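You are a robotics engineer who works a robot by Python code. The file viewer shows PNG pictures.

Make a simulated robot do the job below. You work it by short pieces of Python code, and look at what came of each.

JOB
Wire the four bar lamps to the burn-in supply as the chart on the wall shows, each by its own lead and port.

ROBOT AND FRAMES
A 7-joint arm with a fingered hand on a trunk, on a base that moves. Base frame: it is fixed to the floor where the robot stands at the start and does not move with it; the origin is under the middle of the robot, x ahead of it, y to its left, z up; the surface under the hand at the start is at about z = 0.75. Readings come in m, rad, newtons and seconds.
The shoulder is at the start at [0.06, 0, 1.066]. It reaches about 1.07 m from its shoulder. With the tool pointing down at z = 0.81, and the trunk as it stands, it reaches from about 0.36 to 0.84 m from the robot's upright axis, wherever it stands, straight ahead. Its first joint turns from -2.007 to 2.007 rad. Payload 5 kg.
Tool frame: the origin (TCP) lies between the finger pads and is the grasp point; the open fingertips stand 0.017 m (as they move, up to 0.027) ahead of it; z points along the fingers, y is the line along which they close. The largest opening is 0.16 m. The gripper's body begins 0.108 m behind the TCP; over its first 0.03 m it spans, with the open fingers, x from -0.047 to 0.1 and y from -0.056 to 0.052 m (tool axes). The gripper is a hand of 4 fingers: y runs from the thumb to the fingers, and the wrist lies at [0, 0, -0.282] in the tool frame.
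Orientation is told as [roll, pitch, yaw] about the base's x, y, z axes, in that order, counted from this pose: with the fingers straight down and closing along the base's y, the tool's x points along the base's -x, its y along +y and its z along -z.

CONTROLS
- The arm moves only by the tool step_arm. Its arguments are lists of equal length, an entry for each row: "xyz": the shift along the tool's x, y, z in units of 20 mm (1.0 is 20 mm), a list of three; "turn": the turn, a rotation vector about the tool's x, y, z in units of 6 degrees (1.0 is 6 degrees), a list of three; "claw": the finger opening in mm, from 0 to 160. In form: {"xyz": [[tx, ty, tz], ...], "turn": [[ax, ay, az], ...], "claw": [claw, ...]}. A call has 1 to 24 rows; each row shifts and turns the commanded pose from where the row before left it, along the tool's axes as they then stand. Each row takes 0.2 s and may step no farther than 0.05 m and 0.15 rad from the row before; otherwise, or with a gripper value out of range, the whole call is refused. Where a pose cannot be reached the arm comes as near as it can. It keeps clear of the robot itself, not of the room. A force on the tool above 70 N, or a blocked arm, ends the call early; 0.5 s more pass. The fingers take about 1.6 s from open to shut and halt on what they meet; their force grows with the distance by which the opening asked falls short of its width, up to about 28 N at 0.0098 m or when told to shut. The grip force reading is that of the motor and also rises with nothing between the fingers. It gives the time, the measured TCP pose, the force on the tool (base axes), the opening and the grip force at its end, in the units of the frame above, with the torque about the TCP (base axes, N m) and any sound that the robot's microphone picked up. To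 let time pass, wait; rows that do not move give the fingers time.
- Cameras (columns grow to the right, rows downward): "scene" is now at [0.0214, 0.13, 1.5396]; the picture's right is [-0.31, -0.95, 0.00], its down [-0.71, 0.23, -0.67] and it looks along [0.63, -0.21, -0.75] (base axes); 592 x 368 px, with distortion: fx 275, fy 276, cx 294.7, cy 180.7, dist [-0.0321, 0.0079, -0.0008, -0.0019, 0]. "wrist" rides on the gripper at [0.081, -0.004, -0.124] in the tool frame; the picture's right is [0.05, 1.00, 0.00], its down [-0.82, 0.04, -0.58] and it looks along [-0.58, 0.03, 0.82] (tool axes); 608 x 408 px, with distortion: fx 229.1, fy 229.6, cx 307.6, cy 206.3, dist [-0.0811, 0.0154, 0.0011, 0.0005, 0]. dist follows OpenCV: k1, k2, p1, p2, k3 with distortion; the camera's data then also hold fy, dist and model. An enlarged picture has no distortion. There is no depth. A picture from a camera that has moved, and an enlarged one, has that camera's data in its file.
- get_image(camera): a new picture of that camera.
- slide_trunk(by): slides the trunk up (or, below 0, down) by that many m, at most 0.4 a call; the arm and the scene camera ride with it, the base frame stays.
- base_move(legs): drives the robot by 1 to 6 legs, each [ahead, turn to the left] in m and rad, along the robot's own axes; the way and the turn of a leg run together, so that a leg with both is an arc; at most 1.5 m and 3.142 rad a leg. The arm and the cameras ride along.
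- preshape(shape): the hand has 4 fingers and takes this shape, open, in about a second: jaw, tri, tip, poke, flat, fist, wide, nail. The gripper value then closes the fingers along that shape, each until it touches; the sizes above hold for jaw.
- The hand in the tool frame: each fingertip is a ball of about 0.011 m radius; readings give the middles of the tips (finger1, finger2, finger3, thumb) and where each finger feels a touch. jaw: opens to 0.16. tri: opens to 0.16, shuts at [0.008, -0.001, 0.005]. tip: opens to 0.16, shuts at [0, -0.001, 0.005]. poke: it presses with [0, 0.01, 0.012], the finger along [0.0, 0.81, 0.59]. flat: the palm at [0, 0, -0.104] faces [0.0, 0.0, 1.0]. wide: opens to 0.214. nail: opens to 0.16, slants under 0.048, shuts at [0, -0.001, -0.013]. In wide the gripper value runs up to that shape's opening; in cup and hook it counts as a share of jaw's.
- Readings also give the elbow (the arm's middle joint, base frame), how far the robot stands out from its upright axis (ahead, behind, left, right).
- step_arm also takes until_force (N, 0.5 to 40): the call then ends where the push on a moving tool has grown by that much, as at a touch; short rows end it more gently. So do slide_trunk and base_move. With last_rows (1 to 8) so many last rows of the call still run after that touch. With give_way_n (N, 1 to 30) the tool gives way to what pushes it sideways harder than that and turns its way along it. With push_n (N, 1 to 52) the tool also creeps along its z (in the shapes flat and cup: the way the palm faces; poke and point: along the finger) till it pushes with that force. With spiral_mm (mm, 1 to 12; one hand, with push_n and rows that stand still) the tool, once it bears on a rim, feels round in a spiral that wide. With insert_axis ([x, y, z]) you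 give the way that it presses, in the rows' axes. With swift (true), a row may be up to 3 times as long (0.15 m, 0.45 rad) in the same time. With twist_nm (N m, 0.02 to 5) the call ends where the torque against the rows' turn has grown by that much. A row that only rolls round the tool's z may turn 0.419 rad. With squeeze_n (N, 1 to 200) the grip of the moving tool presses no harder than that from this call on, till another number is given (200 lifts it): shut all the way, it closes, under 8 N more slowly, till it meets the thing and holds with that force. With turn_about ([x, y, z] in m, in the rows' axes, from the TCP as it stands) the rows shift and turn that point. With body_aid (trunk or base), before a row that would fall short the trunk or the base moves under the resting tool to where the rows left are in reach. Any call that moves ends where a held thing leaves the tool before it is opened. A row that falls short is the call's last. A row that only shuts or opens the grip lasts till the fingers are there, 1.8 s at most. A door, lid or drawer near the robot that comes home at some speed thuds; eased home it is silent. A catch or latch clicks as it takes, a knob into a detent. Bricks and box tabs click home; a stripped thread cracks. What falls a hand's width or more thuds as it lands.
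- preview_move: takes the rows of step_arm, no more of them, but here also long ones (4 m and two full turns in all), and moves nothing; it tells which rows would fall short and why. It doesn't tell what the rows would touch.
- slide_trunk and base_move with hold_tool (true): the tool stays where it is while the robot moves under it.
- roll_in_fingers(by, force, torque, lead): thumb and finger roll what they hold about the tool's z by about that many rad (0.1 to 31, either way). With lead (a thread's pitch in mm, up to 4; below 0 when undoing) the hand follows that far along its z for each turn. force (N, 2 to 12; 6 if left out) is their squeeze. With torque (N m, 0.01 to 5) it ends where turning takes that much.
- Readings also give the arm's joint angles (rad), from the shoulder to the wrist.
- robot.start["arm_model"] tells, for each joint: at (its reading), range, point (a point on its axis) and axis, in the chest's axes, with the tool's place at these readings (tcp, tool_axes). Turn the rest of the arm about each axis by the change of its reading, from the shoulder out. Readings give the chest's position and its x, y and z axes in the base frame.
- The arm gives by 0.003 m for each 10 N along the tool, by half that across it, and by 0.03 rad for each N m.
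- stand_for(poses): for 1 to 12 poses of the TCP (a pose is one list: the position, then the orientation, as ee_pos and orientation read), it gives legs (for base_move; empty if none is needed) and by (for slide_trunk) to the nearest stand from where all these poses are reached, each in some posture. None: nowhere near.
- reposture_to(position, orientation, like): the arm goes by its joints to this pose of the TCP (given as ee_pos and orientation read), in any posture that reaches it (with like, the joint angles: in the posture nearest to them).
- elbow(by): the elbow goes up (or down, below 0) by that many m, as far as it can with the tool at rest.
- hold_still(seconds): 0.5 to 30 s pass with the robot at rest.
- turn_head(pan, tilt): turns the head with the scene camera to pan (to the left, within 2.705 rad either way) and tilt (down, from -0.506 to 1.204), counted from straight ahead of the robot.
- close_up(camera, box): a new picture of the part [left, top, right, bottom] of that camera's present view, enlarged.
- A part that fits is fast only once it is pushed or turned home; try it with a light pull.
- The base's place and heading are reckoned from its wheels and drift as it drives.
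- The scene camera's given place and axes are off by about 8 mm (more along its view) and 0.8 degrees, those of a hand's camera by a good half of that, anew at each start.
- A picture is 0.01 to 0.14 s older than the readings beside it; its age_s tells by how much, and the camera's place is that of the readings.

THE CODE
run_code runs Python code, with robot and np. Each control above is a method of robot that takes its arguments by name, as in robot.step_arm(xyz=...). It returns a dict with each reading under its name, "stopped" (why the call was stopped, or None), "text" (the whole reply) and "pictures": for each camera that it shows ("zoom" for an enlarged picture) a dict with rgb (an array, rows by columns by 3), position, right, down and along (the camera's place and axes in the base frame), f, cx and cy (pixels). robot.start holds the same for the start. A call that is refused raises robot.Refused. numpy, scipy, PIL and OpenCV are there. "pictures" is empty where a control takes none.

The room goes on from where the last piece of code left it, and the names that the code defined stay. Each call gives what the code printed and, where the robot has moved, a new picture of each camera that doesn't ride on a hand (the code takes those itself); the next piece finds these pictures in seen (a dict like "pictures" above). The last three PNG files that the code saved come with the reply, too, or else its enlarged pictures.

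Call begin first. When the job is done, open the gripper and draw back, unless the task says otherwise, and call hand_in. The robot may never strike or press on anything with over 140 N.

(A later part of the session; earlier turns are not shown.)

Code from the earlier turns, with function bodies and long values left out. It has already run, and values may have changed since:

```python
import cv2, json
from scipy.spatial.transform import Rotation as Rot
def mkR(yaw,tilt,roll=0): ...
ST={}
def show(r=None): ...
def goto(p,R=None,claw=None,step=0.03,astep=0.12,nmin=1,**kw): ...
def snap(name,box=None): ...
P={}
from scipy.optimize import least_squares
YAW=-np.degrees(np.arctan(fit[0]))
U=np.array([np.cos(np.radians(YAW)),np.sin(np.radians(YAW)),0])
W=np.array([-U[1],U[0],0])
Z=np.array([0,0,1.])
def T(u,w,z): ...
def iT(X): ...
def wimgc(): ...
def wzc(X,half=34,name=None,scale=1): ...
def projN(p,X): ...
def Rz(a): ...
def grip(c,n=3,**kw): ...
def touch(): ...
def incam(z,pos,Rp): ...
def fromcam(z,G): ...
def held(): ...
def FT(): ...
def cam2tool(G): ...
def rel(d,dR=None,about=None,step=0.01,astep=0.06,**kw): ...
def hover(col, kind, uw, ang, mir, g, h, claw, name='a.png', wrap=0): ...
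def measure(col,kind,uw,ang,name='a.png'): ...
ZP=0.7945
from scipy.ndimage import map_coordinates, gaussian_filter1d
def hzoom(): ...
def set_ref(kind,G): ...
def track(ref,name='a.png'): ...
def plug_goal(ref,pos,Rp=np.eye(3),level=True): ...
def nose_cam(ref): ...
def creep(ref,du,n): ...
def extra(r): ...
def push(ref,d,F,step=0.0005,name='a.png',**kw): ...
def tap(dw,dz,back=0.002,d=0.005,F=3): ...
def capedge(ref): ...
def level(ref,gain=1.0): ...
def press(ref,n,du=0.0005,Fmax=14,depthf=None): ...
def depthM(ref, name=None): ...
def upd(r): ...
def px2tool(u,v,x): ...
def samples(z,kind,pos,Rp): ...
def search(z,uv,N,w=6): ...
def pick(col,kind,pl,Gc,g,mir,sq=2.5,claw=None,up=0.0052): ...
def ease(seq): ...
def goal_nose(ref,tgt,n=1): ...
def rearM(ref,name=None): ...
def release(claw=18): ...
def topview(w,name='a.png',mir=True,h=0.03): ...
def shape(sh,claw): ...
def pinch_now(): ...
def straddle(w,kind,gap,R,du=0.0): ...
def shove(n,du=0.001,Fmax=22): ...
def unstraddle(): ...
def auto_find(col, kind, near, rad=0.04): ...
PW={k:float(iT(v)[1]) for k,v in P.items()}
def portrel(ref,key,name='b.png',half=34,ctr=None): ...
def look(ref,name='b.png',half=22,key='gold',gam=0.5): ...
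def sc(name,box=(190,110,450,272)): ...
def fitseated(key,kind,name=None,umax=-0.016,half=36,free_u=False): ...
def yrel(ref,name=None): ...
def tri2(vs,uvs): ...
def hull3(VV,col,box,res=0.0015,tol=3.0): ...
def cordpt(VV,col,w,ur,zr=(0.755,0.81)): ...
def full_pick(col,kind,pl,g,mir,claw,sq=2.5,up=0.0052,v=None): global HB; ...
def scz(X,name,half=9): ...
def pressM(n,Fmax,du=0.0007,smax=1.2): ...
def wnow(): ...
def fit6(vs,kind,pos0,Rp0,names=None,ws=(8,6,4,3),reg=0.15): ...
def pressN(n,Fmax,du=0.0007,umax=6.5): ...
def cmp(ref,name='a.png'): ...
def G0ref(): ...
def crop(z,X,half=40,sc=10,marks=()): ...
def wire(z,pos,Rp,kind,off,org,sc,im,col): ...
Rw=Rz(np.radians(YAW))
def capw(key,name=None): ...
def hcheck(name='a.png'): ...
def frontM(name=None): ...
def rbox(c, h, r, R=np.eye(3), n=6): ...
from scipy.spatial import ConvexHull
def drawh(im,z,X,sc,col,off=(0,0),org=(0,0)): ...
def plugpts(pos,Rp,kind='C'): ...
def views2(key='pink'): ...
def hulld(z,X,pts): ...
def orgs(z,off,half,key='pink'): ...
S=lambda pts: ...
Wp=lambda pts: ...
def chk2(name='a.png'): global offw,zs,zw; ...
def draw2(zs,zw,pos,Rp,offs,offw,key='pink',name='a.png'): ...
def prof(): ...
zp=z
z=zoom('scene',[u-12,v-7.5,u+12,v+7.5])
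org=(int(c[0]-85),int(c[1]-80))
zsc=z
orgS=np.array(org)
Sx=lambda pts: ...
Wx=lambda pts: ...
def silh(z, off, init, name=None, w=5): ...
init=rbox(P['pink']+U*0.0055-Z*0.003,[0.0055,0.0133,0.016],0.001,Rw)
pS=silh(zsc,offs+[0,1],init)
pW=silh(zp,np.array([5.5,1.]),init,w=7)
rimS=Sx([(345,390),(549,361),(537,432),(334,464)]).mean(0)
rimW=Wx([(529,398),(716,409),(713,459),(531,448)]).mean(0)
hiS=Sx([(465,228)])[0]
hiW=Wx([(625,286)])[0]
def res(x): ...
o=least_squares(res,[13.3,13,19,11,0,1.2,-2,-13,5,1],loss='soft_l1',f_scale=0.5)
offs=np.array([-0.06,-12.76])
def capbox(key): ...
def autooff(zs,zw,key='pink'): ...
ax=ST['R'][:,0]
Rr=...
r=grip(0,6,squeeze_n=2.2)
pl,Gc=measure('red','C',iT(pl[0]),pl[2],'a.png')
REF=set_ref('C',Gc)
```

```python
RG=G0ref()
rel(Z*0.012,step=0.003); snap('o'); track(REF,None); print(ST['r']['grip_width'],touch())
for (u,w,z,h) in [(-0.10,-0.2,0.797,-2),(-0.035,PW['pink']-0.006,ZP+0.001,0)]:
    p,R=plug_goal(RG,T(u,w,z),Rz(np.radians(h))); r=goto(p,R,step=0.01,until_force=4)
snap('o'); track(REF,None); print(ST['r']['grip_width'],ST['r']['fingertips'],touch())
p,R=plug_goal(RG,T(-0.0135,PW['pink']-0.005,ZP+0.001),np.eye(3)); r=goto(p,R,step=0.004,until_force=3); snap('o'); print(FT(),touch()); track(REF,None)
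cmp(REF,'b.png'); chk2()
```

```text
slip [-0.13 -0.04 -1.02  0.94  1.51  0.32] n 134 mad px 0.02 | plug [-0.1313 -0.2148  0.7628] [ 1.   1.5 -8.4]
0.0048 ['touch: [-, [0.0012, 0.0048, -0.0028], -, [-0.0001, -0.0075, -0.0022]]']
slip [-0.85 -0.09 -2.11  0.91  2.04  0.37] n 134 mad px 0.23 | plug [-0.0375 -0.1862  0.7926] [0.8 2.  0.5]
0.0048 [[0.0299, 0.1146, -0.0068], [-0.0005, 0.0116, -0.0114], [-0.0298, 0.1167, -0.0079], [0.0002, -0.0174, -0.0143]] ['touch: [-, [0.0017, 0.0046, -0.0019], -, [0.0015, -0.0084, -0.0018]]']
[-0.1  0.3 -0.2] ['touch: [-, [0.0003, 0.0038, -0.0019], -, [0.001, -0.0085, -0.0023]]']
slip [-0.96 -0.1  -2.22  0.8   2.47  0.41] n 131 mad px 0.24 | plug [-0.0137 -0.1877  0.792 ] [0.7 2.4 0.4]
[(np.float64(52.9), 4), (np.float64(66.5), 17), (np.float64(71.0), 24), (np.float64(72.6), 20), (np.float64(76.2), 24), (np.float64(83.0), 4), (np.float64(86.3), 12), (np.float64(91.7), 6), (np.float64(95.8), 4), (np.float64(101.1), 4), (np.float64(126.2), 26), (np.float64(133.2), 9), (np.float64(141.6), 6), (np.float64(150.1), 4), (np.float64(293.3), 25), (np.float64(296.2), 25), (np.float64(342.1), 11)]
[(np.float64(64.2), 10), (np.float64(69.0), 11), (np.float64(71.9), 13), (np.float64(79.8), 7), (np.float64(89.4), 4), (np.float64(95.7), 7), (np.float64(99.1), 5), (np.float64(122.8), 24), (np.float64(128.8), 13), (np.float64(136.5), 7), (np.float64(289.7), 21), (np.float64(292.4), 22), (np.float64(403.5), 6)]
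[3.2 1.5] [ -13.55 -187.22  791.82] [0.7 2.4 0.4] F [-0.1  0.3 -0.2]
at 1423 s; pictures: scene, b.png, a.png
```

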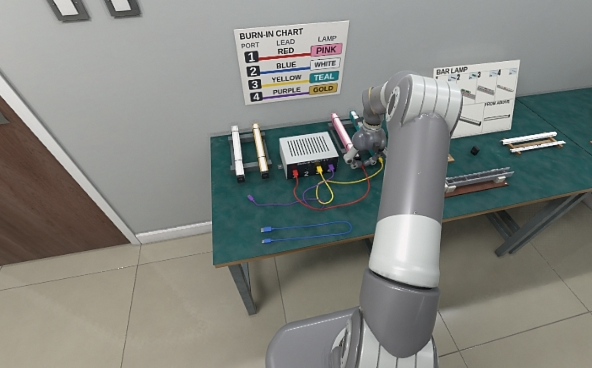

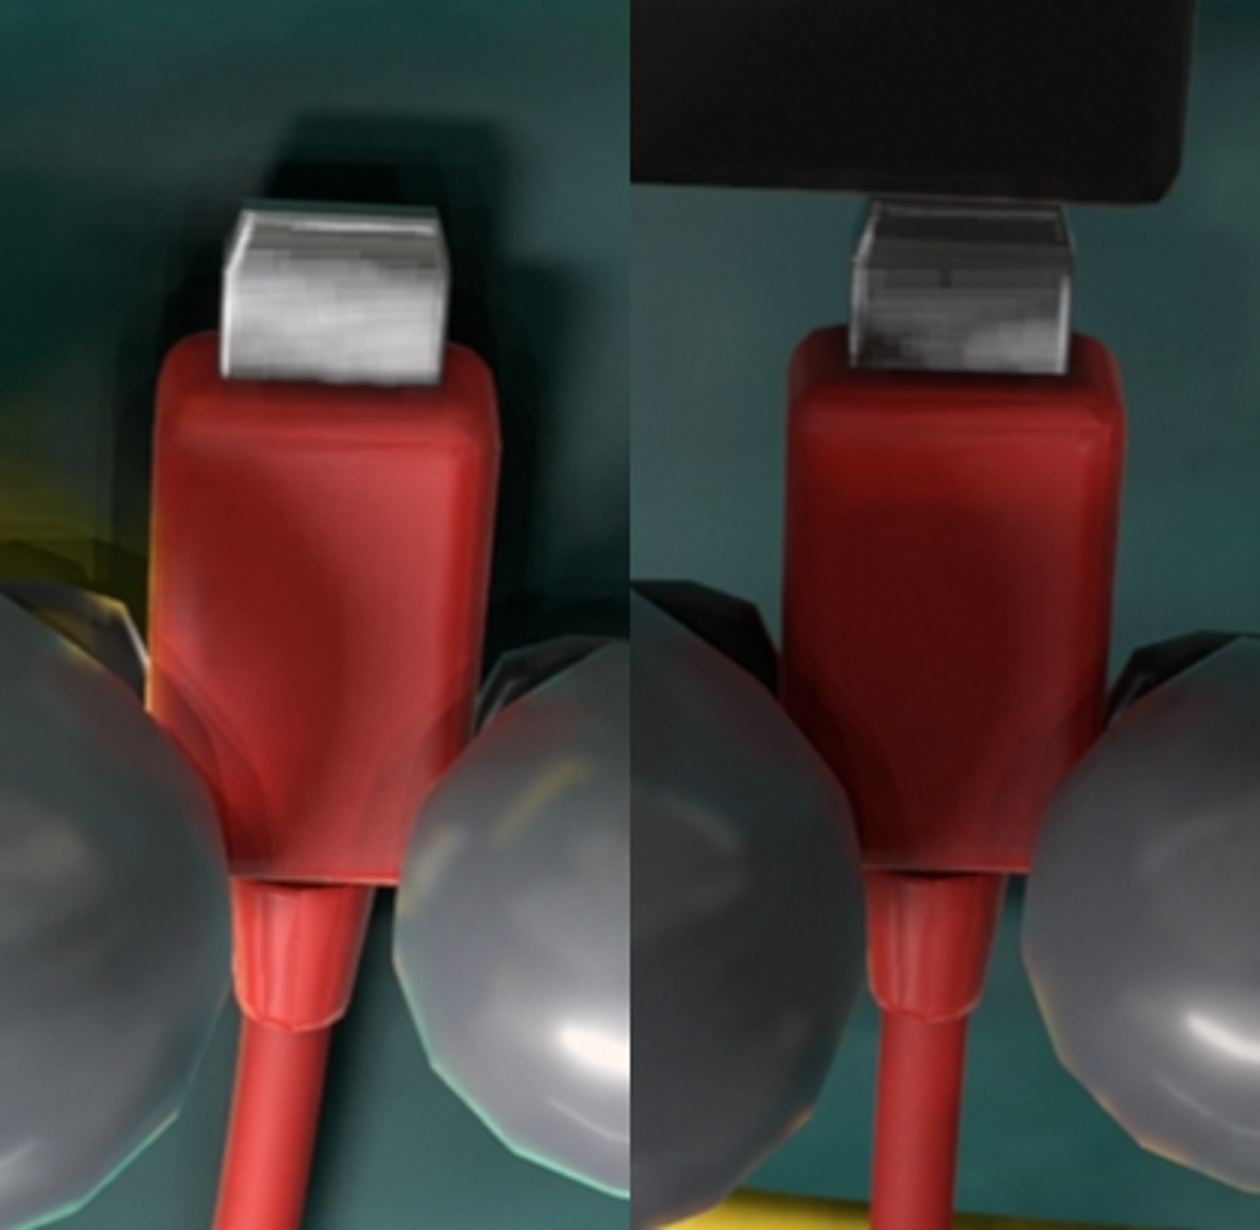

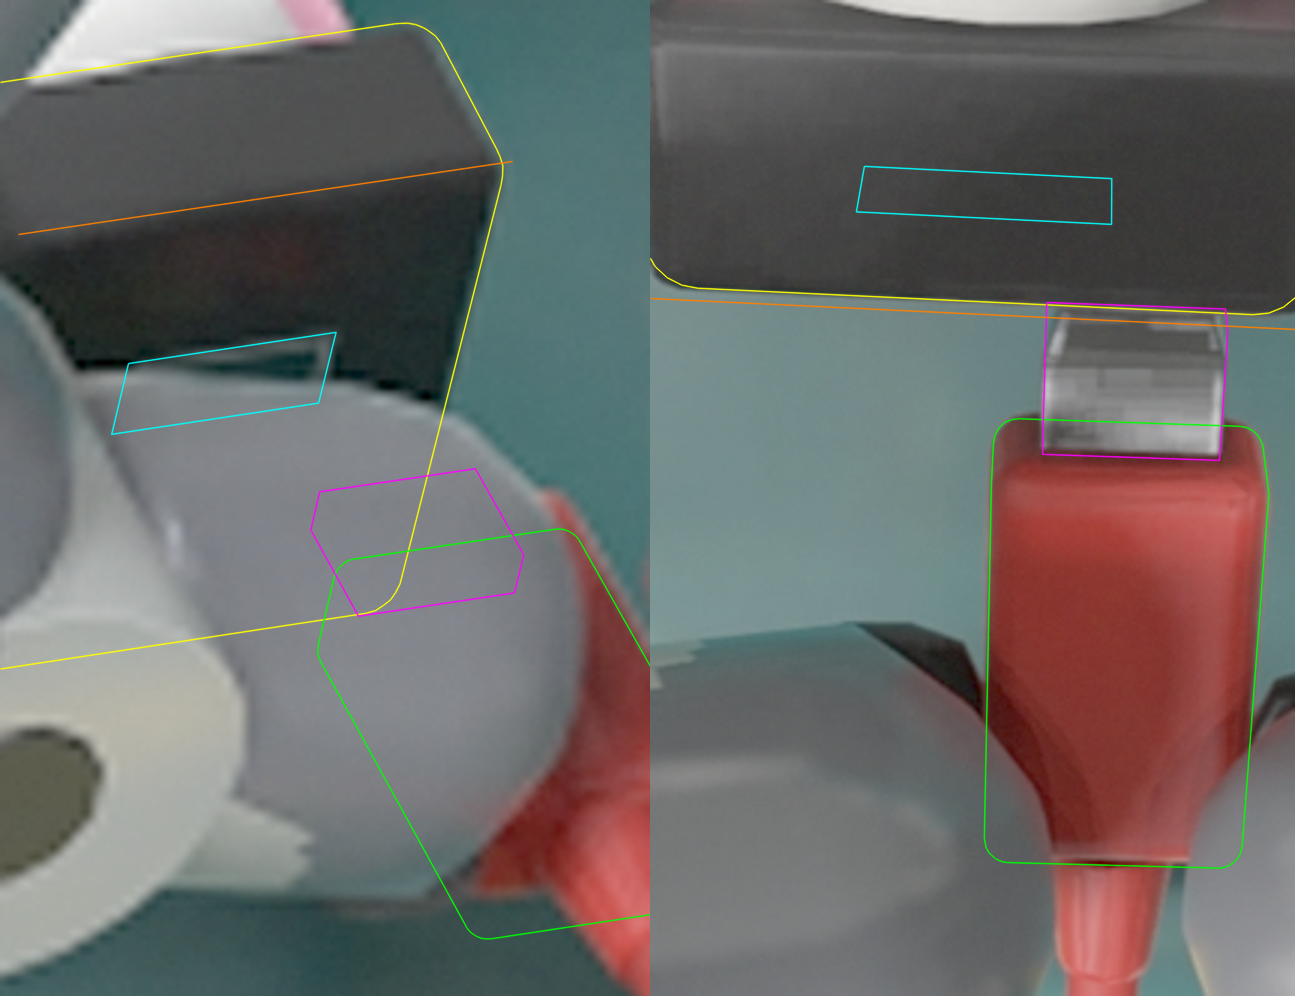

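```python
zw=wimgc(); pos,Rp=fromcam(zw,REF['G0']); REF=set_ref('C',incam(zw,pos-Z*0.0007,Rp)); PR0=prof(); print(PR0)
pos=chk2(None); d=np.array([-0.0090,PW['pink'],ZP])-iT(pos); rel(U*d[0]+W*d[1]+Z*d[2],step=0.002); snap('o'); pos=chk2(); print(touch(),prof())
```

```text
[(64.4, 11), (69.1, 13), (72.0, 14), (79.9, 8), (89.4, 4), (95.7, 8), (99.2, 5), (122.9, 30), (128.8, 15), (136.2, 9), (166.9, 3), (289.8, 24), (292.4, 21)]
[3.4 1.5] [ -12.59 -187.22  794.06] [-0.1 -0.1 -0. ] F [-0.1  0.3 -0.2]
[14.4  1.2] [  -9.87 -180.45  794.43] [-0.1 -0.1  0. ] F [-0.1 -0.6 -0.3]
['touch: [[0.03, 0.1017, -0.0098], [0.0018, 0.0043, -0.0027], -, [0.0012, -0.008, -0.0027]]'] [(88.2, 18), (91.4, 5), (95.7, 10), (99.1, 7), (122.9, 27), (128.8, 15), (136.2, 9), (289.8, 24), (292.4, 21)]
at 1424 s; pictures: scene, a.png
```

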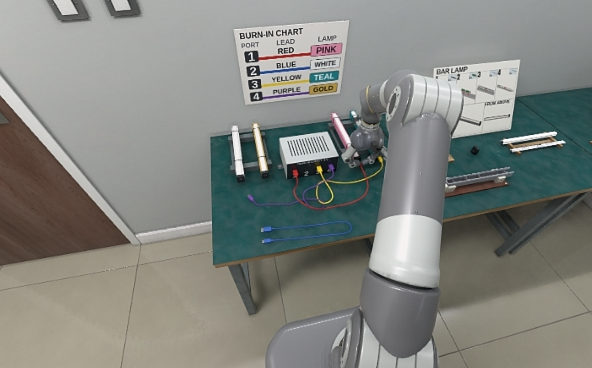

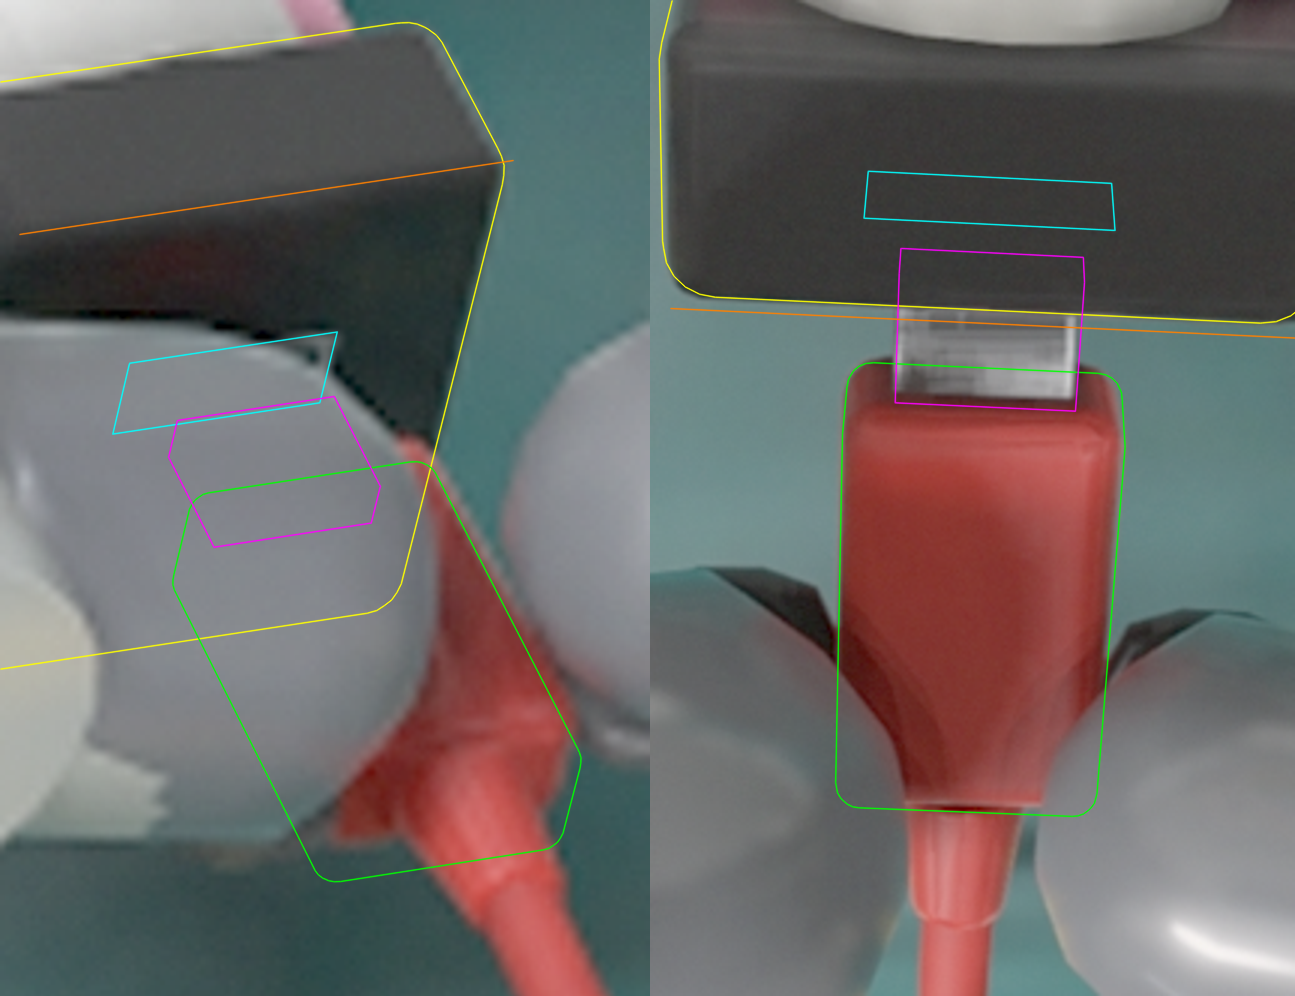

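```python
def feats():
    z=hzoom(); g=cv2.cvtColor(z['rgb'][:,200:410],cv2.COLOR_RGB2LAB).astype(np.float32); out=[]
    pr=g[:,98:110].mean(1); gr=np.linalg.norm(gaussian_filter1d(pr,0.8,axis=0,order=1)*[1,2,2],axis=1)
    return [(round(float(i+(gr[i-1]-gr[i+1])/(2*(gr[i-1]-2*gr[i]+gr[i+1]))),1),int(gr[i])) for i in range(60,365) if gr[i]>gr[i-1] and gr[i]>=gr[i+1] and gr[i]>3.0]
def rearpx(f,lo=270,hi=310):
    c=[q for q in f if lo<q[0]<hi and q[1]>12]; return c[0][0]
rel(-Z*0.001+W*0.0002); snap('o'); chk2(None); f0=feats(); print(f0); r0=rearpx(f0)
for i in range(8):
    rel(U*0.0006); snap('o'); pos=chk2(None); f=feats(); print('   ',f,ST['r']['grip_width'])
    if abs(rearpx(f)-r0)>1.2 or iT(pos)[0]>-0.0045: break
chk2(); cmp(REF,'b.png')
```

```text
[ 7.4 -9.9] [  -9.94 -180.17  794.5 ] [-0.2 -0.1  0. ] F [ 0.1 -0.2  0.8]
[(88.4, 15), (91.4, 5), (95.7, 11), (99.1, 7), (103.7, 5), (116.7, 5), (122.7, 21), (128.6, 14), (136.6, 8), (148.5, 3), (283.8, 3), (289.7, 22), (292.5, 25), (340.1, 6)]
[ 8.2 -9.5] [  -9.99 -180.18  794.47] [-0.2 -0.1  0. ] F [ 0.1 -0.1  0.4]
    [(88.3, 20), (91.4, 5), (95.7, 8), (99.1, 7), (103.5, 4), (116.7, 5), (122.7, 21), (128.8, 15), (136.4, 8), (148.6, 3), (289.8, 24), (292.5, 26), (340.1, 6)] 0.0048
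[ 5.9 -3.3] [  -8.4  -180.47  795.25] [-0.1 -0.1 -0. ] F [ 0.2 -0.3 -0.3]
    [(97.9, 20), (102.4, 6), (113.0, 3), (116.4, 4), (122.7, 20), (128.8, 14), (136.4, 8), (289.7, 21), (292.5, 24), (340.1, 5)] 0.0048
[-3.  -3.7] [  -7.77 -180.2   794.62] [-0.1 -0.1 -0.2] F [-1.6 -0.8  0.3]
    [(106.8, 23), (121.2, 5), (125.7, 24), (132.0, 15), (140.1, 8), (167.5, 3), (289.7, 24), (292.5, 27), (338.2, 4)] 0.0047
[ 6.1 -0.9] [  -6.88 -180.23  794.32] [-0.1 -0.   0. ] F [-0.7 -0.6  0.8]
    [(115.1, 24), (121.0, 7), (123.6, 6), (132.6, 11), (139.1, 15), (147.1, 7), (151.8, 3), (287.7, 4), (294.4, 26), (297.3, 32), (342.0, 6)] 0.0047
[ 6.1 -0.9] [  -6.88 -180.23  794.32] [-0.1 -0.   0. ] F [-0.7 -0.6  0.8]
[(np.float64(64.2), 12), (np.float64(69.0), 12), (np.float64(71.9), 14), (np.float64(79.7), 7), (np.float64(89.4), 4), (np.float64(95.7), 8), (np.float64(99.1), 5), (np.float64(122.9), 26), (np.float64(128.8), 14), (np.float64(136.5), 8), (np.float64(289.8), 23), (np.float64(292.4), 24), (np.float64(403.6), 7)]
[(np.float64(8.0), 33), (np.float64(115.3), 21), (np.float64(121.0), 6), (np.float64(132.5), 10), (np.float64(139.0), 14), (np.float64(147.1), 7), (np.float64(294.3), 23), (np.float64(297.2), 28), (np.float64(340.1), 4)]
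at 1429 s; pictures: scene, a.png, b.png
```

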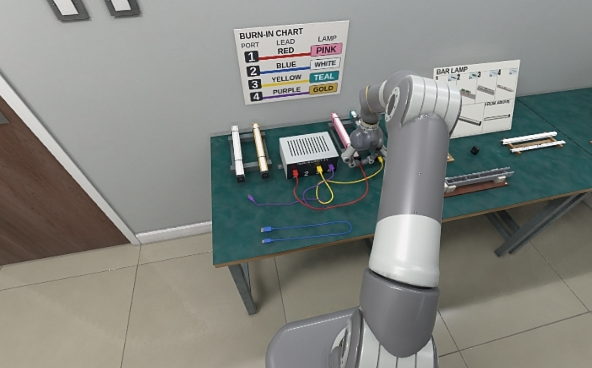

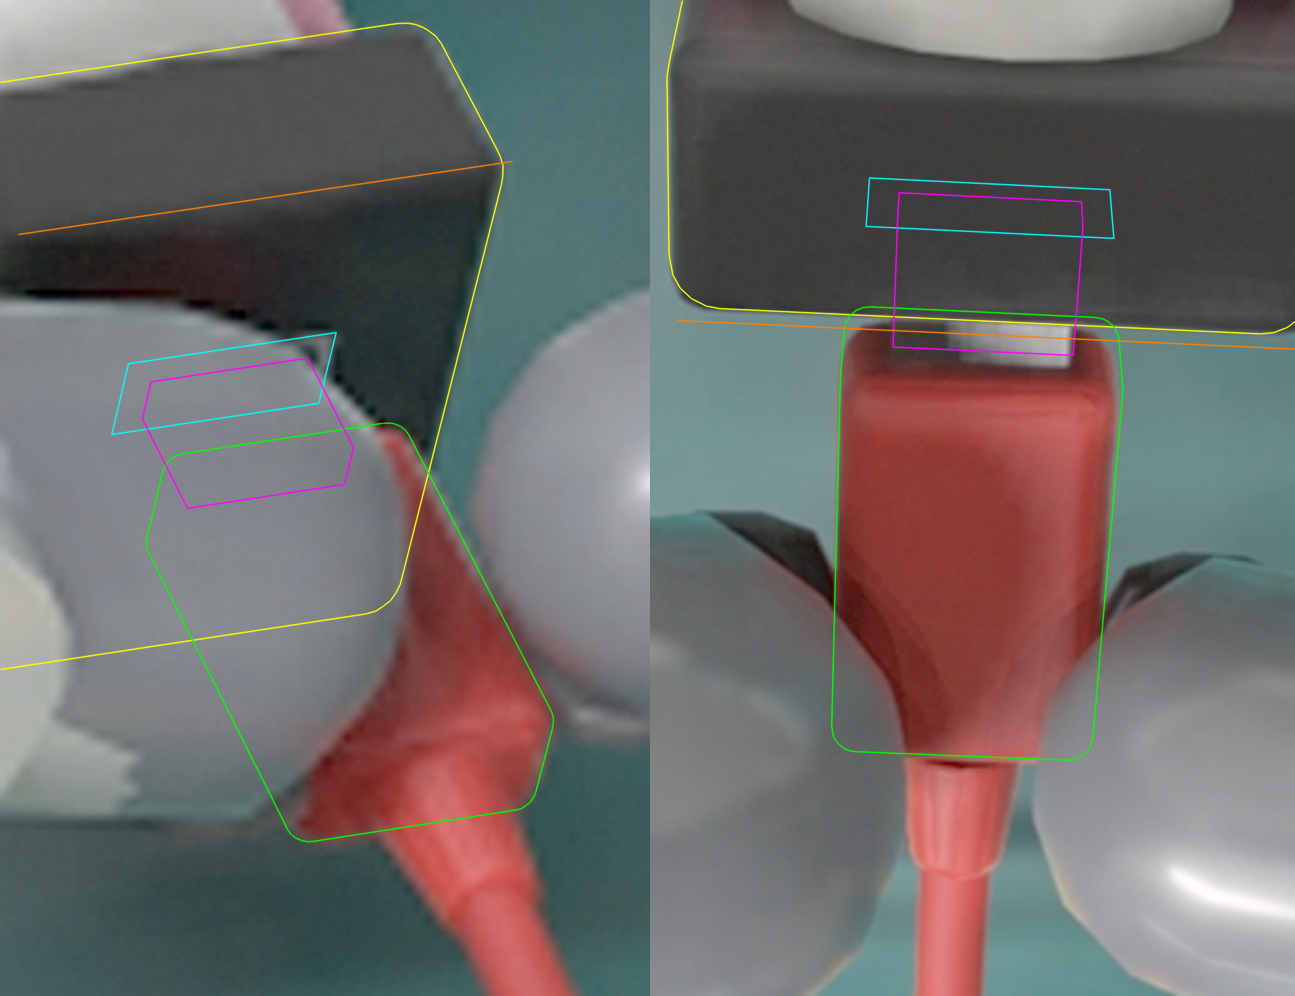

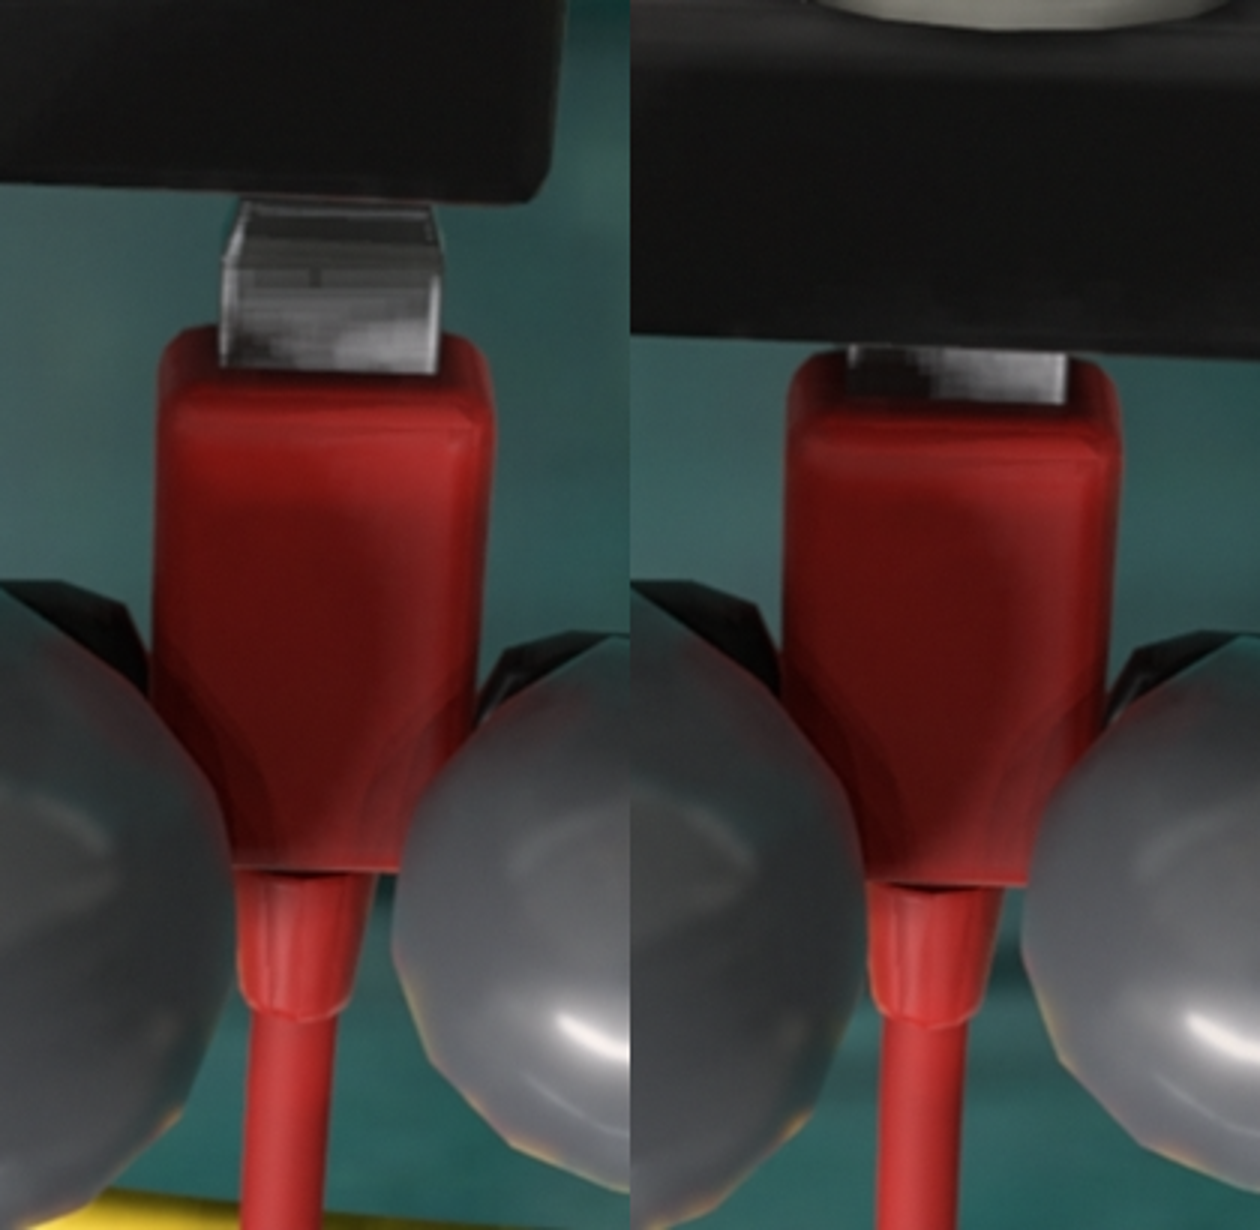

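```python
def latM():
    # plug's side edges vs cap's side edges, both in one picture (mm; + means plug is left of the port)
    zw=wzc(P['pink']-U*0.014,46); off=autooff(None,zw); pos,Rp=fromcam(zw,REF['G']); dist=(pos-zw['position'])@zw['along']; sh=(off[0]*zw['right']+off[1]*zw['down'])*dist/zw['f']
    a=cv2.cvtColor(zw['rgb'],cv2.COLOR_RGB2LAB)[...,1].astype(float); out=[]
    for du in (-0.006,-0.007,-0.008):
        ws=np.arange(-0.010,0.010,0.00005); uv=projN(zw,pos+Rp[:,0]*du+Rp[:,2]*0.002+np.outer(ws,W)); gr=gaussian_filter1d(map_coordinates(a,[uv[:,1],uv[:,0]],order=1),4,order=1); out.append((ws[gr.argmax()]+ws[gr.argmin()])/2)
    q=iT(pos-sh); return (q[1]+np.mean(out)-PW['pink'])*1000,q*1000
def state():
    f=feats(); l,q=latM(); cap=max([c for c in f if c[0]<200],key=lambda c:c[1])[0]; rr=rearpx(f,270,330); bt=[c[0] for c in f if c[0]>rr+30]
    print('F',FT(),'lat %.2f'%l,'hand',q.round(1),'cap',cap,'rear',rr,'boot',bt,'in %.2f'%((179.3-(rr-cap))/8.1),'w',ST['r']['grip_width'],[t for t in touch() if 'hear' in t or 'sound' in t]); return l,rr,cap
l,rr,cap=state()
for sq in (3,4,5,6):
    rel(W*(0.0006-l/1000*0.8)+U*0.0003+Z*0.0001,nmin=3,squeeze_n=sq); snap('o'); print(sq,end=' '); l,rr,cap=state()
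chk2()
```

```text
F [-0.7 -0.6  0.8] lat 0.00 hand [  -6.9 -180.3  794.3] cap 115.1 rear 294.4 boot [342.1] in 0.00 w 0.0047 []
3 F [-1.4 -2.2  1. ] lat -0.23 hand [  -6.3 -180.5  794.1] cap 120.7 rear 295.6 boot [342.9] in 0.54 w 0.0042 []
4 F [-1.4 -3.9  1.2] lat -0.44 hand [  -5.8 -180.6  795.7] cap 119.2 rear 296.2 boot [344.7] in 0.28 w 0.0036 []
5 F [-2.2 -5.5  2.4] lat -0.27 hand [  -5.5 -180.4  795.6] cap 120.9 rear 296.0 boot [344.3] in 0.52 w 0.0041 []
6 F [-1.7 -6.6  1.4] lat 0.07 hand [  -5.3 -180.   795.7] cap 122.3 rear 296.2 boot [344.6] in 0.67 w 0.0041 []
[9.  4.7] [  -5.35 -180.03  795.68] [-0.1  0.1 -0.4] F [-1.7 -6.6  1.4]
at 1434 s; pictures: scene, a.png
```

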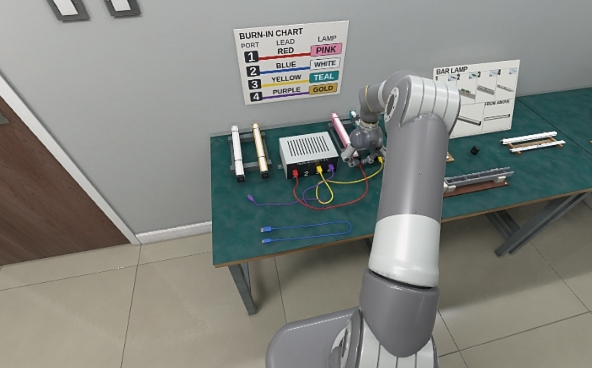

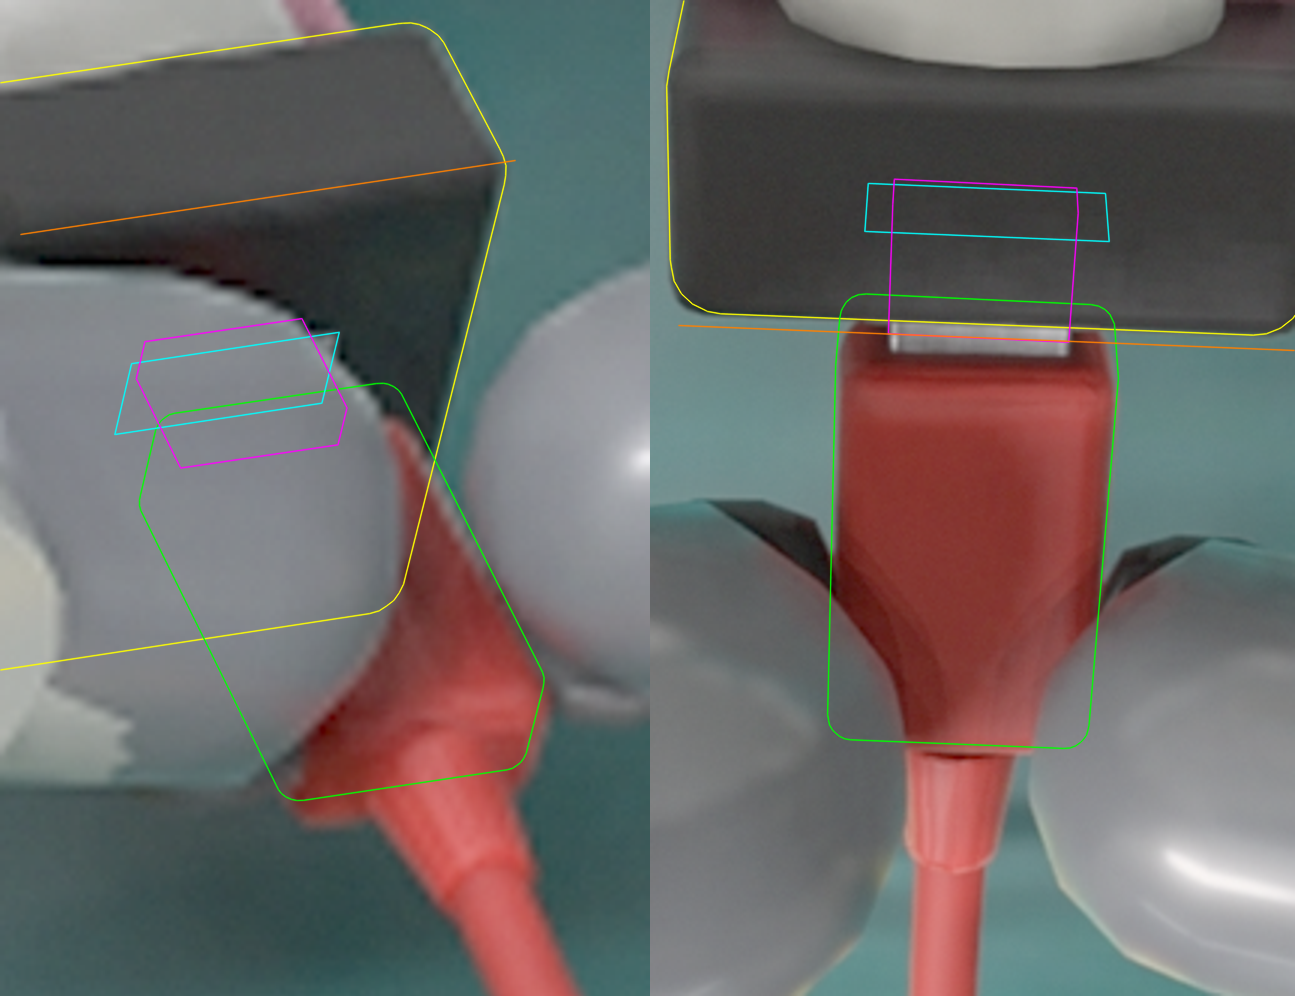

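```python
r0=rr
for sq in (7.5,9,11,13):
    rel(W*(0.0006-l/1000*0.8)+U*0.0009,nmin=3,squeeze_n=sq); snap('o'); print(sq,end=' '); l,rr,cap=state()
    if rr-r0>6 or ST['r']['grip_width']<0.0018: break
chk2()
```

```text
7.5 F [-2.6 -7.6  2.5] lat 0.88 hand [  -4.9 -179.4  795.7] cap 141.1 rear 295.4 boot [342.8] in 3.09 w 0.0035 []
9 F [-4.3 -6.5  1.8] lat 1.13 hand [  -4.8 -179.1  795.3] cap 130.8 rear 295.7 boot [343.1] in 1.78 w 0.0033 []
11 F [-5.2 -4.7  1.9] lat 0.75 hand [  -3.8 -179.8  794.3] cap 145.1 rear 303.2 boot [348.9] in 2.62 w 0.0026 []
[  2.7 -16.4] [  -3.82 -179.83  794.25] [-0.1 -0.1 -0.7] F [-5.2 -4.7  1.9]
at 1439 s; pictures: scene, a.png
```

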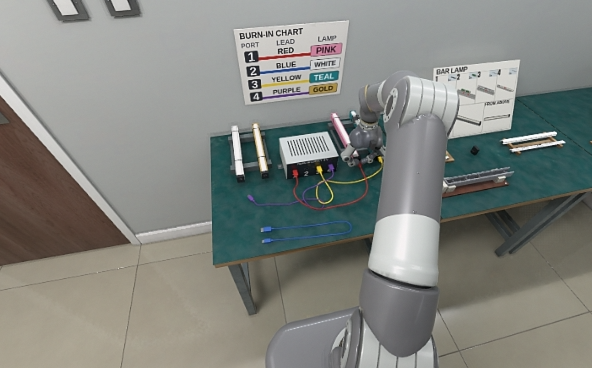

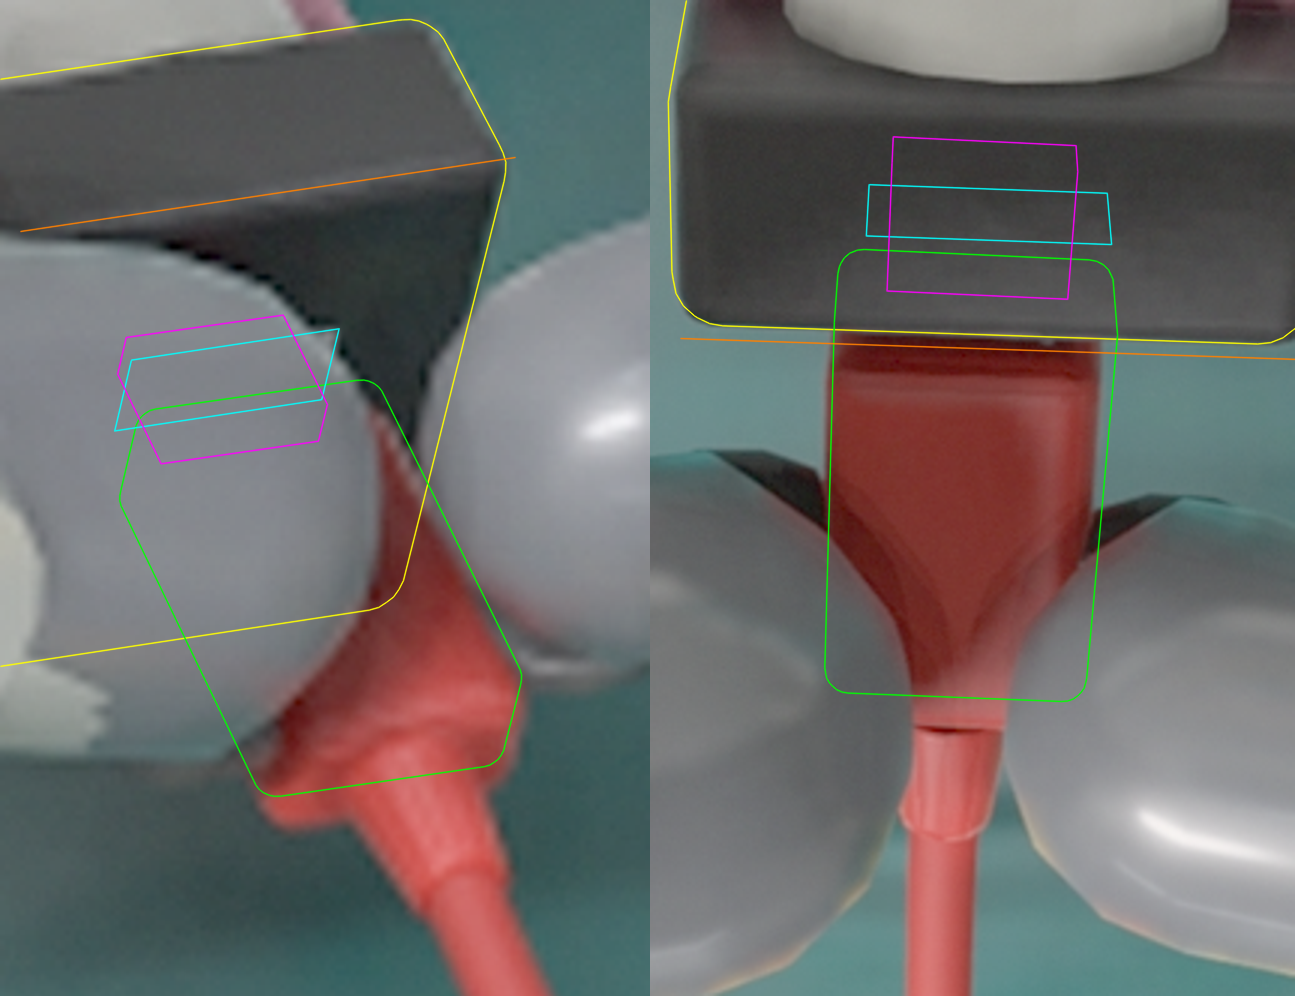

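```python
rel(-W*0.0009+Z*0.0009-U*0.0003); snap('o'); l,rr,cap=state()
if abs(l)>0.35: rel(-W*l/1000+Z*0.0004); snap('o'); l,rr,cap=state()
r0=rr
rel(U*0.0008,nmin=3,squeeze_n=14); snap('o'); l,rr,cap=state()
chk2(); cmp(REF,'b.png')
```

```text
F [-3.8 -4.7  1.7] lat 0.77 hand [  -3.8 -179.8  794.3] cap 145.2 rear 303.4 boot [349.1] in 2.60 w 0.0021 []
F [-2.  -2.9  1.6] lat 0.57 hand [  -4.  -180.1  794.3] cap 144.0 rear 303.1 boot [348.6] in 2.49 w 0.0019 []
F [-4.3 -4.6 -0.2] lat 0.77 hand [  -3.8 -180.   794.6] cap 142.0 rear 302.3 boot [347.7] in 2.35 w 0.0007 []
[12.5 -1.2] [  -3.81 -180.01  794.63] [-0.1  0.1 -0.5] F [-4.3 -4.6 -0.2]
[(np.float64(64.2), 12), (np.float64(69.0), 12), (np.float64(71.9), 14), (np.float64(79.7), 7), (np.float64(89.4), 4), (np.float64(95.7), 8), (np.float64(99.1), 5), (np.float64(122.9), 26), (np.float64(128.8), 14), (np.float64(136.5), 8), (np.float64(289.8), 23), (np.float64(292.4), 24), (np.float64(403.6), 7)]
[(np.float64(37.6), 32), (np.float64(140.4), 7), (np.float64(142.1), 18), (np.float64(150.8), 8), (np.float64(155.8), 4), (np.float64(160.2), 5), (np.float64(297.8), 6), (np.float64(302.3), 23), (np.float64(305.2), 21), (np.float64(343.5), 5), (np.float64(347.7), 4)]
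at 1442 s; pictures: scene, a.png, b.png
```

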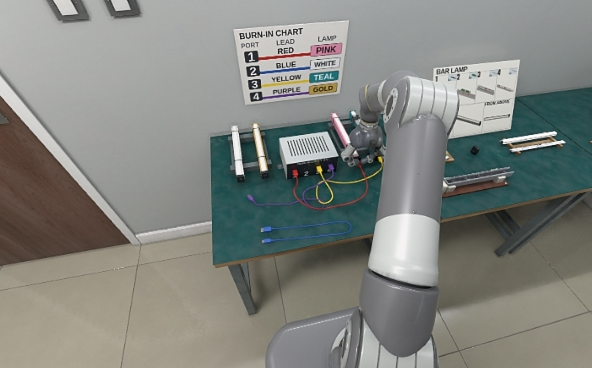

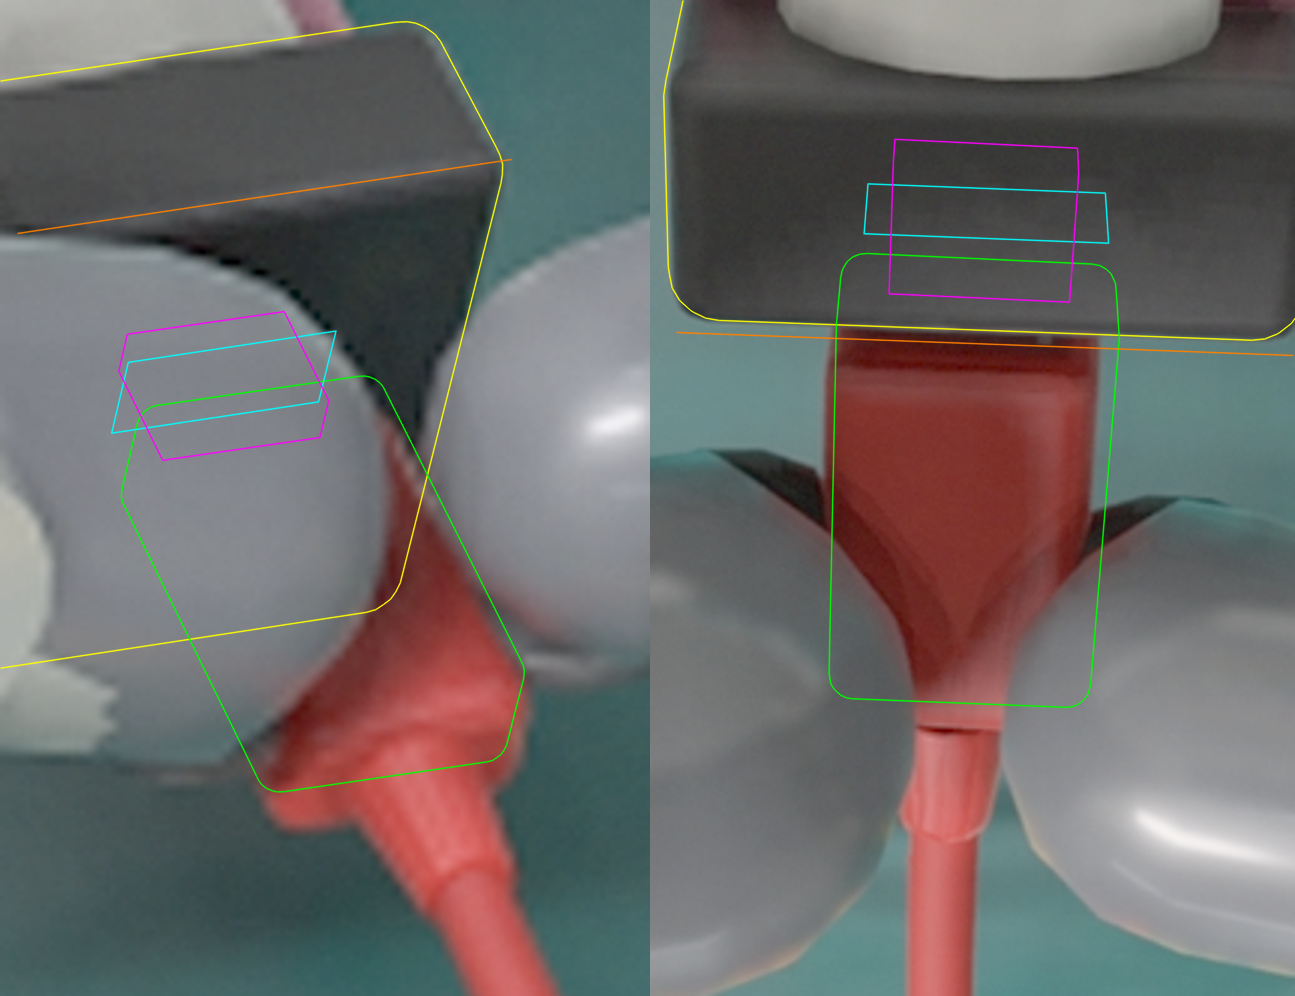

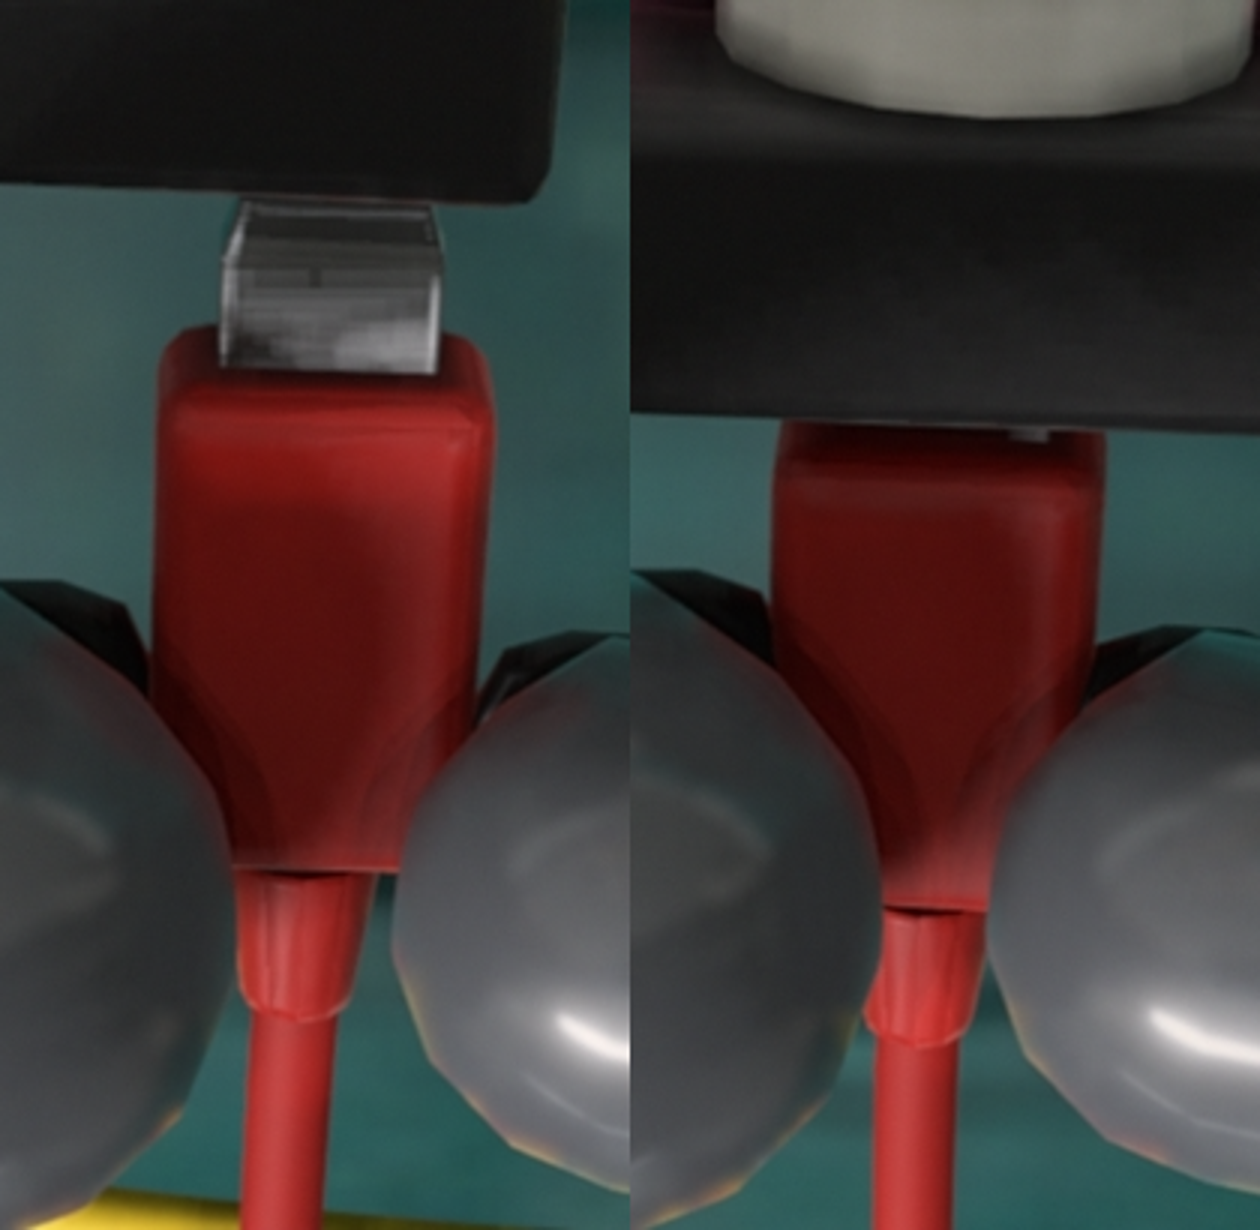

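```python
for i in range(4):
    rel(-W*0.0006+Z*0.0003); snap('o'); l,rr,cap=state()
    if l<0.2: break
chk2()
```

```text
F [-4.8 -4.2 -0.4] lat 0.75 hand [  -3.8 -180.1  794.6] cap 142.0 rear 302.3 boot [347.7] in 2.35 w 0.0007 []
F [-4.7 -4.2 -0.1] lat 0.72 hand [  -3.8 -180.1  794.6] cap 142.0 rear 302.3 boot [347.8] in 2.35 w 0.0007 []
F [-3.8 -2.6 -0.8] lat 0.54 hand [  -3.7 -180.4  795.1] cap 140.9 rear 302.6 boot [348.6] in 2.17 w 0.0006 []
F [-3.1 -2.  -1.2] lat 0.39 hand [  -3.2 -180.6  796.1] cap 139.9 rear 302.7 boot [349.0] in 2.04 w 0.0008 []
[ 3.5 -1.9] [  -3.25 -180.58  796.14] [ 0.1  0.3 -0.4] F [-3.1 -2.  -1.2]
at 1445 s; pictures: scene, a.png
```

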